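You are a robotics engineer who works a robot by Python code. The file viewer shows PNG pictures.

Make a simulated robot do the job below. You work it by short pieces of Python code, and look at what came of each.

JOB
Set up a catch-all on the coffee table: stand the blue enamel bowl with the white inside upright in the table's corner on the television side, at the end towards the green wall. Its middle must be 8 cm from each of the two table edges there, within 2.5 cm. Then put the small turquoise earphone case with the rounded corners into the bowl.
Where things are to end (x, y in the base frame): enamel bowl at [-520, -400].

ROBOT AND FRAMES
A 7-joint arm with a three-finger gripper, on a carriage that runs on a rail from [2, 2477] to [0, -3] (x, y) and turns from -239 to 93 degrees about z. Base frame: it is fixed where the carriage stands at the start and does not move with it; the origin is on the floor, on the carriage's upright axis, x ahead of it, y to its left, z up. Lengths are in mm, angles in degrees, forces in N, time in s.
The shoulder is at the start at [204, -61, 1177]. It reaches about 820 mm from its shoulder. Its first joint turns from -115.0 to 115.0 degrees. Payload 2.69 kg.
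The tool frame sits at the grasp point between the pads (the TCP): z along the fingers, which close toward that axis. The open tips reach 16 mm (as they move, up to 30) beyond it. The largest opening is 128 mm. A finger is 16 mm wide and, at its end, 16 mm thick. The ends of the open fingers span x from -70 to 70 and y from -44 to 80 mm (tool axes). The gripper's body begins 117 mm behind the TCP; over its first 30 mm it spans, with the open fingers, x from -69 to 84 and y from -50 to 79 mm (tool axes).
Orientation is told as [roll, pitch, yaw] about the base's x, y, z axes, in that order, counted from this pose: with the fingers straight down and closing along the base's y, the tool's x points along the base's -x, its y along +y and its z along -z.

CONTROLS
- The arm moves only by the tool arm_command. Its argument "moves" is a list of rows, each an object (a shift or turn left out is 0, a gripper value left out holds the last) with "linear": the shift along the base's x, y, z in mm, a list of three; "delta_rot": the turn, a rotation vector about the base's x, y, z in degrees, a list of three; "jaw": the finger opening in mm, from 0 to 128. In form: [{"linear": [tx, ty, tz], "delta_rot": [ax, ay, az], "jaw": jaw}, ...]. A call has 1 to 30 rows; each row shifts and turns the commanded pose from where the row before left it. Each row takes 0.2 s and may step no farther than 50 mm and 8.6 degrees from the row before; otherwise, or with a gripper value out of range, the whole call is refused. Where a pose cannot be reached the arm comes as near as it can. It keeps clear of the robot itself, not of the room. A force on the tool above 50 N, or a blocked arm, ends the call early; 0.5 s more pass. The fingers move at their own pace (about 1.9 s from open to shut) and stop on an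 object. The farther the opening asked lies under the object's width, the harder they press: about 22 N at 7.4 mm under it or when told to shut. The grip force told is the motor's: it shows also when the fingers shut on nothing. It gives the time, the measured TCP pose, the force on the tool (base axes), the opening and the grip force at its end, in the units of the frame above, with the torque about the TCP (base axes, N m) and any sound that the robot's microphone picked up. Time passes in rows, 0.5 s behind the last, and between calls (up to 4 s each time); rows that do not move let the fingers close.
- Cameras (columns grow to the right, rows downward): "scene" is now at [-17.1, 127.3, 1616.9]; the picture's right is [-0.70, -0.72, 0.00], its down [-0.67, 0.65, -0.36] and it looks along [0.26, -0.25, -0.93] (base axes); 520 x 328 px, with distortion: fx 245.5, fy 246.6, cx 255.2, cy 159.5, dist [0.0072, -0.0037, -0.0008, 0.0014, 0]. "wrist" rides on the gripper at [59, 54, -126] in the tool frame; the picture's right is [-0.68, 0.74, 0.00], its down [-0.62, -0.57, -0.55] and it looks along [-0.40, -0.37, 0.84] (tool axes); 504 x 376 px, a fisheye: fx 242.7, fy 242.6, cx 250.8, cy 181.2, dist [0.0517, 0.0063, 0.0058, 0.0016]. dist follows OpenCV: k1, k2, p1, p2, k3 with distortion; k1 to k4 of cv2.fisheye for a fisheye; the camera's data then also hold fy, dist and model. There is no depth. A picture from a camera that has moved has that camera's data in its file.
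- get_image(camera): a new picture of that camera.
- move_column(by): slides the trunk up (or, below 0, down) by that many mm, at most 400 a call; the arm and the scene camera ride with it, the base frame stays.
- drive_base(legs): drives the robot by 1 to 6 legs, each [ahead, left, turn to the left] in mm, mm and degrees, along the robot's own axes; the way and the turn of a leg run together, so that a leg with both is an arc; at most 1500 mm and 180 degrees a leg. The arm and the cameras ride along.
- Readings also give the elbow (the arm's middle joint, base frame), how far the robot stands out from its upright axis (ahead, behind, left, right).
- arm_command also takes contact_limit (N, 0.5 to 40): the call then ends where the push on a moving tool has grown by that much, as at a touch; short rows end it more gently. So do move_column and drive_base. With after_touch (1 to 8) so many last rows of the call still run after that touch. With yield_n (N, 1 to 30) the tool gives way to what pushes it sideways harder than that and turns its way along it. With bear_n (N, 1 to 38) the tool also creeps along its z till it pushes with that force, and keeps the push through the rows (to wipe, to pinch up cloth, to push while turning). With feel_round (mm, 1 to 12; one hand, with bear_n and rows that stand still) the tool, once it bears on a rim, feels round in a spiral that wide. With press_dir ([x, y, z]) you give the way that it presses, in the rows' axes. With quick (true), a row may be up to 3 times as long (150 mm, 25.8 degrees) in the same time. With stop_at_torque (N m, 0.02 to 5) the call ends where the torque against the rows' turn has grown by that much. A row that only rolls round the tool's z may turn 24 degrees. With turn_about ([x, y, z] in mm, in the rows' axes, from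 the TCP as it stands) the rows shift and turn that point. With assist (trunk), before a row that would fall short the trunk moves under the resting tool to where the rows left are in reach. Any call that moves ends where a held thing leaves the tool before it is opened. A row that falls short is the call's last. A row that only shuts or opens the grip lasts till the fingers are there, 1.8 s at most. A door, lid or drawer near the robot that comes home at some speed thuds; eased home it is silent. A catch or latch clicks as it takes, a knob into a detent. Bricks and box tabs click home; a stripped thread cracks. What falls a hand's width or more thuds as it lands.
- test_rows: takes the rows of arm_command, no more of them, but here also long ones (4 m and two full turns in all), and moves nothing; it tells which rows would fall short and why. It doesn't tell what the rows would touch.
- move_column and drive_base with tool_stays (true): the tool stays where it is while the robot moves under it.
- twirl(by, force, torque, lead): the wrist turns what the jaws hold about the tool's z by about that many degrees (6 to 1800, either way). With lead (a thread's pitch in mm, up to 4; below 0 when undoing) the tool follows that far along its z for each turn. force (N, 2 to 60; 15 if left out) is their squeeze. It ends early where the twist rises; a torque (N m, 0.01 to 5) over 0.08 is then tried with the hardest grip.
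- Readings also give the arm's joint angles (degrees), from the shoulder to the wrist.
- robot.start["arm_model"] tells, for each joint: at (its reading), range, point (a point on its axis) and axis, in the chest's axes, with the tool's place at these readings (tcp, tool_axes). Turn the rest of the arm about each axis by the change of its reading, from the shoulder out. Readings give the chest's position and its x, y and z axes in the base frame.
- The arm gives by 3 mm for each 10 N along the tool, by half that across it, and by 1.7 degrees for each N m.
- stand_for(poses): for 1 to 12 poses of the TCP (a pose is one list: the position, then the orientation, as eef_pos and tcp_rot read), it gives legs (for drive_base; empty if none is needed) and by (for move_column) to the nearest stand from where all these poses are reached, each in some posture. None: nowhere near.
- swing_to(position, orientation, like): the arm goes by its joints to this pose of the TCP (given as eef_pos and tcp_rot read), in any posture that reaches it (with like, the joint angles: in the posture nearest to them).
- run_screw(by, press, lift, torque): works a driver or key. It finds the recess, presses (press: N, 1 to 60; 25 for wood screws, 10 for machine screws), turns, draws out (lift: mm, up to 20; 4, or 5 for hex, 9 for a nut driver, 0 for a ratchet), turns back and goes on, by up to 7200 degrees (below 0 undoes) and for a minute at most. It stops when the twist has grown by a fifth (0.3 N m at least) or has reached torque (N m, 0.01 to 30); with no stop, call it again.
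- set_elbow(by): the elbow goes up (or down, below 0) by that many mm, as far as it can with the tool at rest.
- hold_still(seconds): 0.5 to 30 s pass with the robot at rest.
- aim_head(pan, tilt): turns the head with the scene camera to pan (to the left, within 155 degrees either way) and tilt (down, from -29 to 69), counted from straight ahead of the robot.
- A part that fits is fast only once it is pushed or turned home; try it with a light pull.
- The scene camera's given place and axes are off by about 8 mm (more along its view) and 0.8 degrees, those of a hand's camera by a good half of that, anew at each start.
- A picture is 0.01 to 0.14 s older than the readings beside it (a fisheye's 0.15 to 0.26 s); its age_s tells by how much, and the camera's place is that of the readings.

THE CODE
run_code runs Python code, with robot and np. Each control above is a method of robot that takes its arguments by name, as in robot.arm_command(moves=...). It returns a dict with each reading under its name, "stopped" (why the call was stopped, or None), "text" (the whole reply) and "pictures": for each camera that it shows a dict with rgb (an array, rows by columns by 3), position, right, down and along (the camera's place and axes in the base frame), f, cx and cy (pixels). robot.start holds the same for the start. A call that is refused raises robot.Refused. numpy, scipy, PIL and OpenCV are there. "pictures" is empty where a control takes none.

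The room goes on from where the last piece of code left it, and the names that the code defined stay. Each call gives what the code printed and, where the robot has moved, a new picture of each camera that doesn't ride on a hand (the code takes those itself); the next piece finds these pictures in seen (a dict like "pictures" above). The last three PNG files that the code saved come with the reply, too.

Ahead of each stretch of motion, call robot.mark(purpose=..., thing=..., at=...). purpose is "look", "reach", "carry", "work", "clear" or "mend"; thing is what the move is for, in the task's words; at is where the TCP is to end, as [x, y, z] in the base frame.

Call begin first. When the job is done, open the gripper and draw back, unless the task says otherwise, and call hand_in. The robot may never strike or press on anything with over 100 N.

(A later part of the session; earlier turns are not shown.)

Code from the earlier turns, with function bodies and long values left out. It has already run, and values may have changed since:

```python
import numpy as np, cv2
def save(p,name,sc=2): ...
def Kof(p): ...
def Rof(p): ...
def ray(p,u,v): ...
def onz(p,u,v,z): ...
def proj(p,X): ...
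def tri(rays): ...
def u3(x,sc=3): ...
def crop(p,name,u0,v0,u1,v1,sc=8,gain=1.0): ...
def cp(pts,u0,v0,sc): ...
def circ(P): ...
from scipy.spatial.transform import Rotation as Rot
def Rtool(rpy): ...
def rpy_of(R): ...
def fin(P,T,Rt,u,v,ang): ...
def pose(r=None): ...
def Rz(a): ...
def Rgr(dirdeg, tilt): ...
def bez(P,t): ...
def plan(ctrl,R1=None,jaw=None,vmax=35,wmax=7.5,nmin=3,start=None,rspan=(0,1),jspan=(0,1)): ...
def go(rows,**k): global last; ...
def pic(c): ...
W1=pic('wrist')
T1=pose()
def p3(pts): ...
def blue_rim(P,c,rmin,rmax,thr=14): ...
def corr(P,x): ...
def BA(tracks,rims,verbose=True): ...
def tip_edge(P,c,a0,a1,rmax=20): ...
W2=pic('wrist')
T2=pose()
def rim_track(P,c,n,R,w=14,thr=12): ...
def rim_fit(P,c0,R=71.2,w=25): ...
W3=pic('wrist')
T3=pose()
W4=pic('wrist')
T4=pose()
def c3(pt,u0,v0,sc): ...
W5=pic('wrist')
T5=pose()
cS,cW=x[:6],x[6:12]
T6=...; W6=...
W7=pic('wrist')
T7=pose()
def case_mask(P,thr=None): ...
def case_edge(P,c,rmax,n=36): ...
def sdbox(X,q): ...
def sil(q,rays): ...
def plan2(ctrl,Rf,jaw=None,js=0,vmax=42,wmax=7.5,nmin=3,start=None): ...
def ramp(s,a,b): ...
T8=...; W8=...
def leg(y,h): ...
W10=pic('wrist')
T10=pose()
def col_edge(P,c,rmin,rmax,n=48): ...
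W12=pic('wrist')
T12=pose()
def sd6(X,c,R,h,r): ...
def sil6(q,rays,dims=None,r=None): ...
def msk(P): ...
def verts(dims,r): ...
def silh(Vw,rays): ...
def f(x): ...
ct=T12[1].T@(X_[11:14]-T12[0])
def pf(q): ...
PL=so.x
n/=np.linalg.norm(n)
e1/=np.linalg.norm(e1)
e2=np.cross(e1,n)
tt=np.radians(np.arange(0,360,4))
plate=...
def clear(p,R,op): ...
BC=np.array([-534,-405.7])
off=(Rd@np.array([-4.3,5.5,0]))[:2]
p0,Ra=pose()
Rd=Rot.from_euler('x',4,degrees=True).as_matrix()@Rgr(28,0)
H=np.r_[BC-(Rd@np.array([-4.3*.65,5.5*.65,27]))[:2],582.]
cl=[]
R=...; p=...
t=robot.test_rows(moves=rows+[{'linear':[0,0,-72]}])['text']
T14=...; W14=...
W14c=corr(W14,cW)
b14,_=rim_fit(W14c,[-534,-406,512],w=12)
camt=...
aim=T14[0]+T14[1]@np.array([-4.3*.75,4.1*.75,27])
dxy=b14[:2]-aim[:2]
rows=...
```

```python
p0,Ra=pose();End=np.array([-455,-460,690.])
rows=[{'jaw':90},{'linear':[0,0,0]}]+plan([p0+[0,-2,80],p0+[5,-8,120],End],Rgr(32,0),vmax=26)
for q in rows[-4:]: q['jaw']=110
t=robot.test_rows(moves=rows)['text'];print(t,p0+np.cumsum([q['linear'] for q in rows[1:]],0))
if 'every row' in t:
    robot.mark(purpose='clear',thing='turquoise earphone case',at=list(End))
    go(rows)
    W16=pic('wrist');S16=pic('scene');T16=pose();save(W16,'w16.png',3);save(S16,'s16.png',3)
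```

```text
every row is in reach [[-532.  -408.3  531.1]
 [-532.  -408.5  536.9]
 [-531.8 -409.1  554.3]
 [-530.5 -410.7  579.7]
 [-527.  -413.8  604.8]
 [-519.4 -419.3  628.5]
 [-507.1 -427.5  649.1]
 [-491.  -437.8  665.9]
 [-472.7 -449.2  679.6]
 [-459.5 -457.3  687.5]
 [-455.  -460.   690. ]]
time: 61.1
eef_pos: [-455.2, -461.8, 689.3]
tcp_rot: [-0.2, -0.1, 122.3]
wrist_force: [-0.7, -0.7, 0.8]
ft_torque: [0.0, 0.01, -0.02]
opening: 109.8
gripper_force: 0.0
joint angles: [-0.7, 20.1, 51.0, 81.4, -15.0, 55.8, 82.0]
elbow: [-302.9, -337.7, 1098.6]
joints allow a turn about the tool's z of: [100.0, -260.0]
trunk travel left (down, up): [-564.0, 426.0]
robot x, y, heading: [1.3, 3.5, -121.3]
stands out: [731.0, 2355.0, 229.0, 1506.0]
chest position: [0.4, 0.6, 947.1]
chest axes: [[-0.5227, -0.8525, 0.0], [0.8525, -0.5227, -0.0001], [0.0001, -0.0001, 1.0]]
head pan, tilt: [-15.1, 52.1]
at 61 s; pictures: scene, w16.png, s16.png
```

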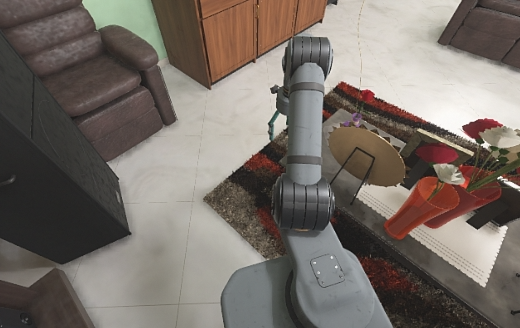

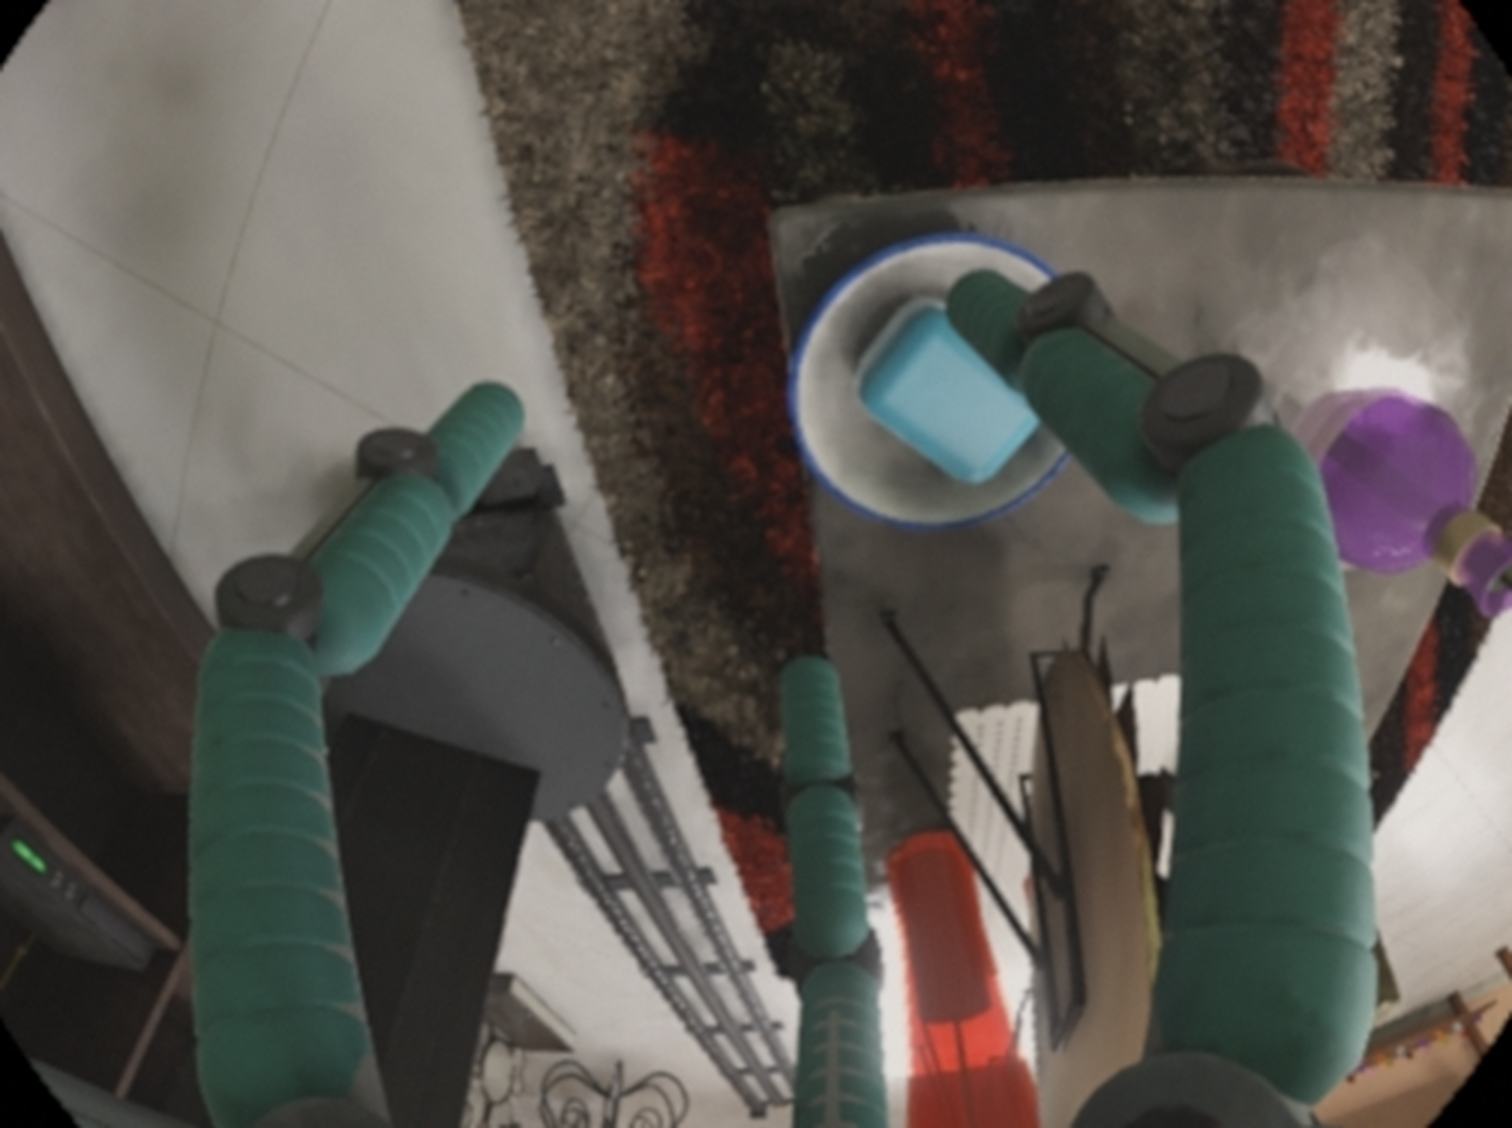

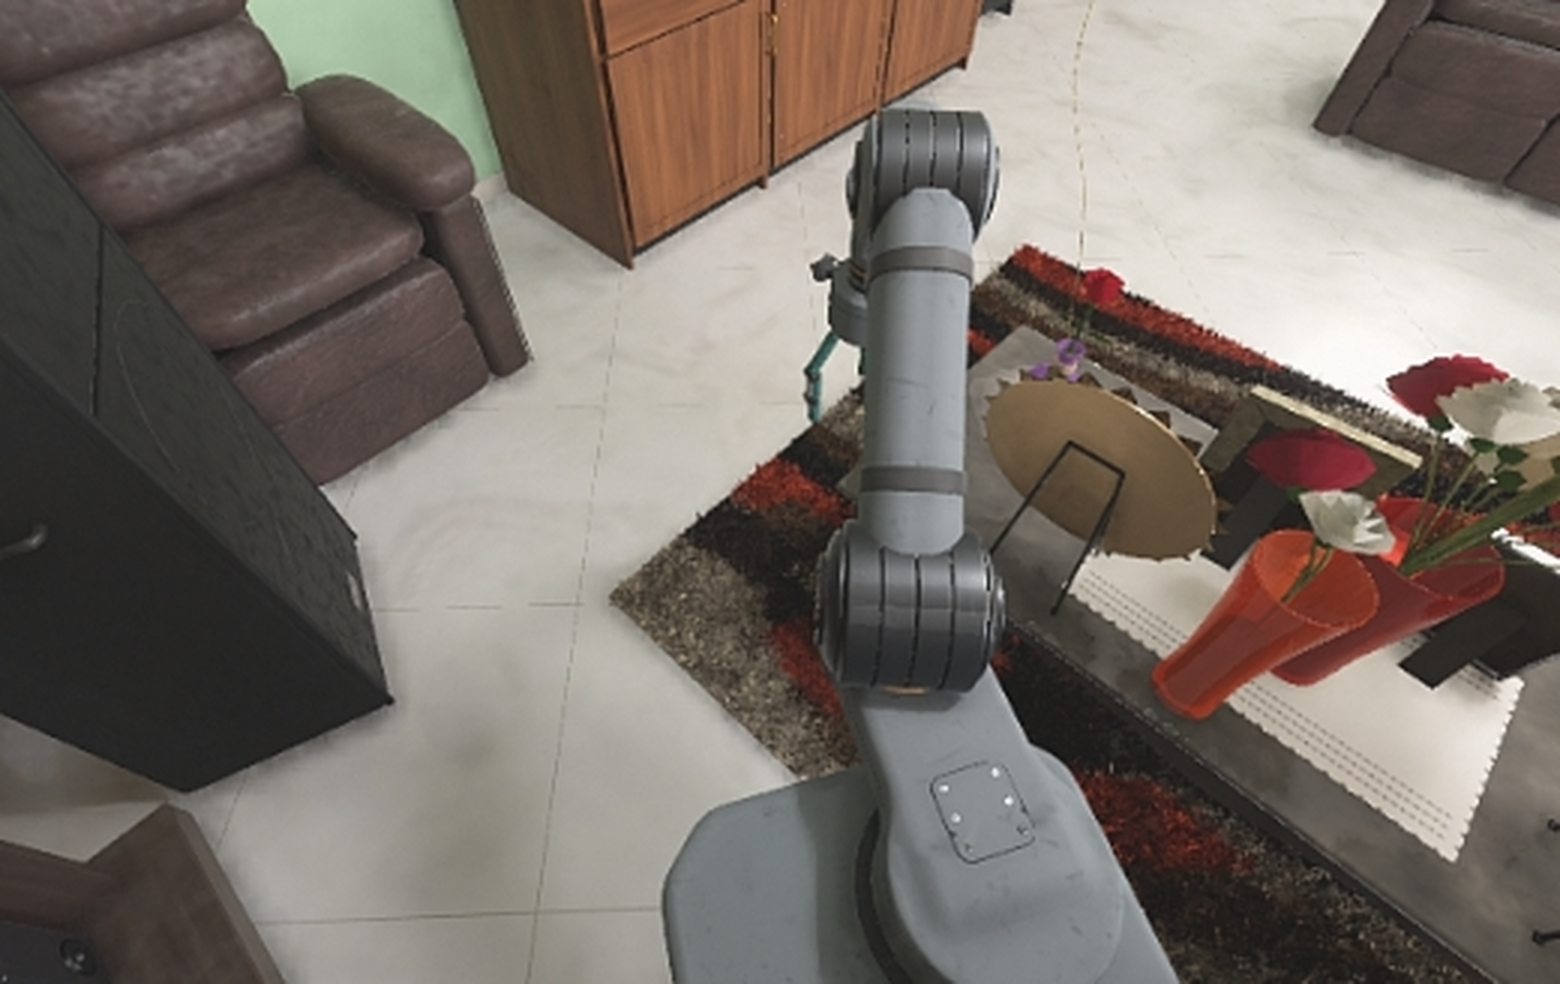

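```python
W17=corr(pic('wrist'),cW);b,E=rim_fit(W17,[-534,-405,512],w=6)
def dist(a,b_,c): 
    A,B=[onz(W17,u,v,457)[:2] for u,v in p3([a,b_])];d=(B-A)/np.linalg.norm(B-A);w=c-A;return abs(d[0]*w[1]-d[1]*w[0])
print('TV-side edge',dist((769,220),(824,630),b[:2]),'green-wall edge',dist((782,206),(1080,180),b[:2]),'from given',np.linalg.norm(b[:2]-[-520,-400]))
print('easel feet',onz(W17,u3(886),u3(617),459),onz(W17,u3(896),u3(737),459))
crop(W17,'end.png',245,55,385,190,7)
```

```text
rim [-531.4 -406.7  511.4] lean x,y deg [0.  0.3] n 57 rms 0.15
TV-side edge 69.60344453704082 green-wall edge 85.31192617135552 from given 13.252233626603823
easel feet [-497.2 -239.9  459. ] [-497.3 -124.2  459. ]
at 61 s; pictures: end.png
```

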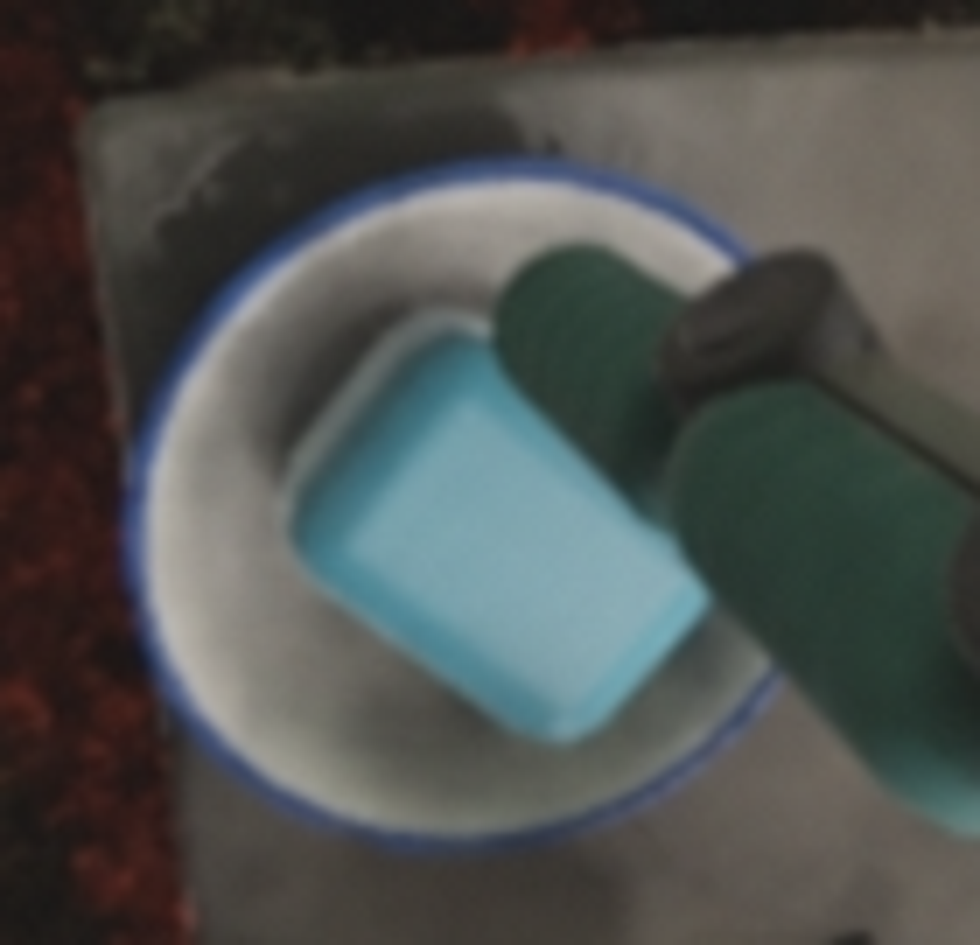

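Request:
hand_in()

```text
Handed in.
```

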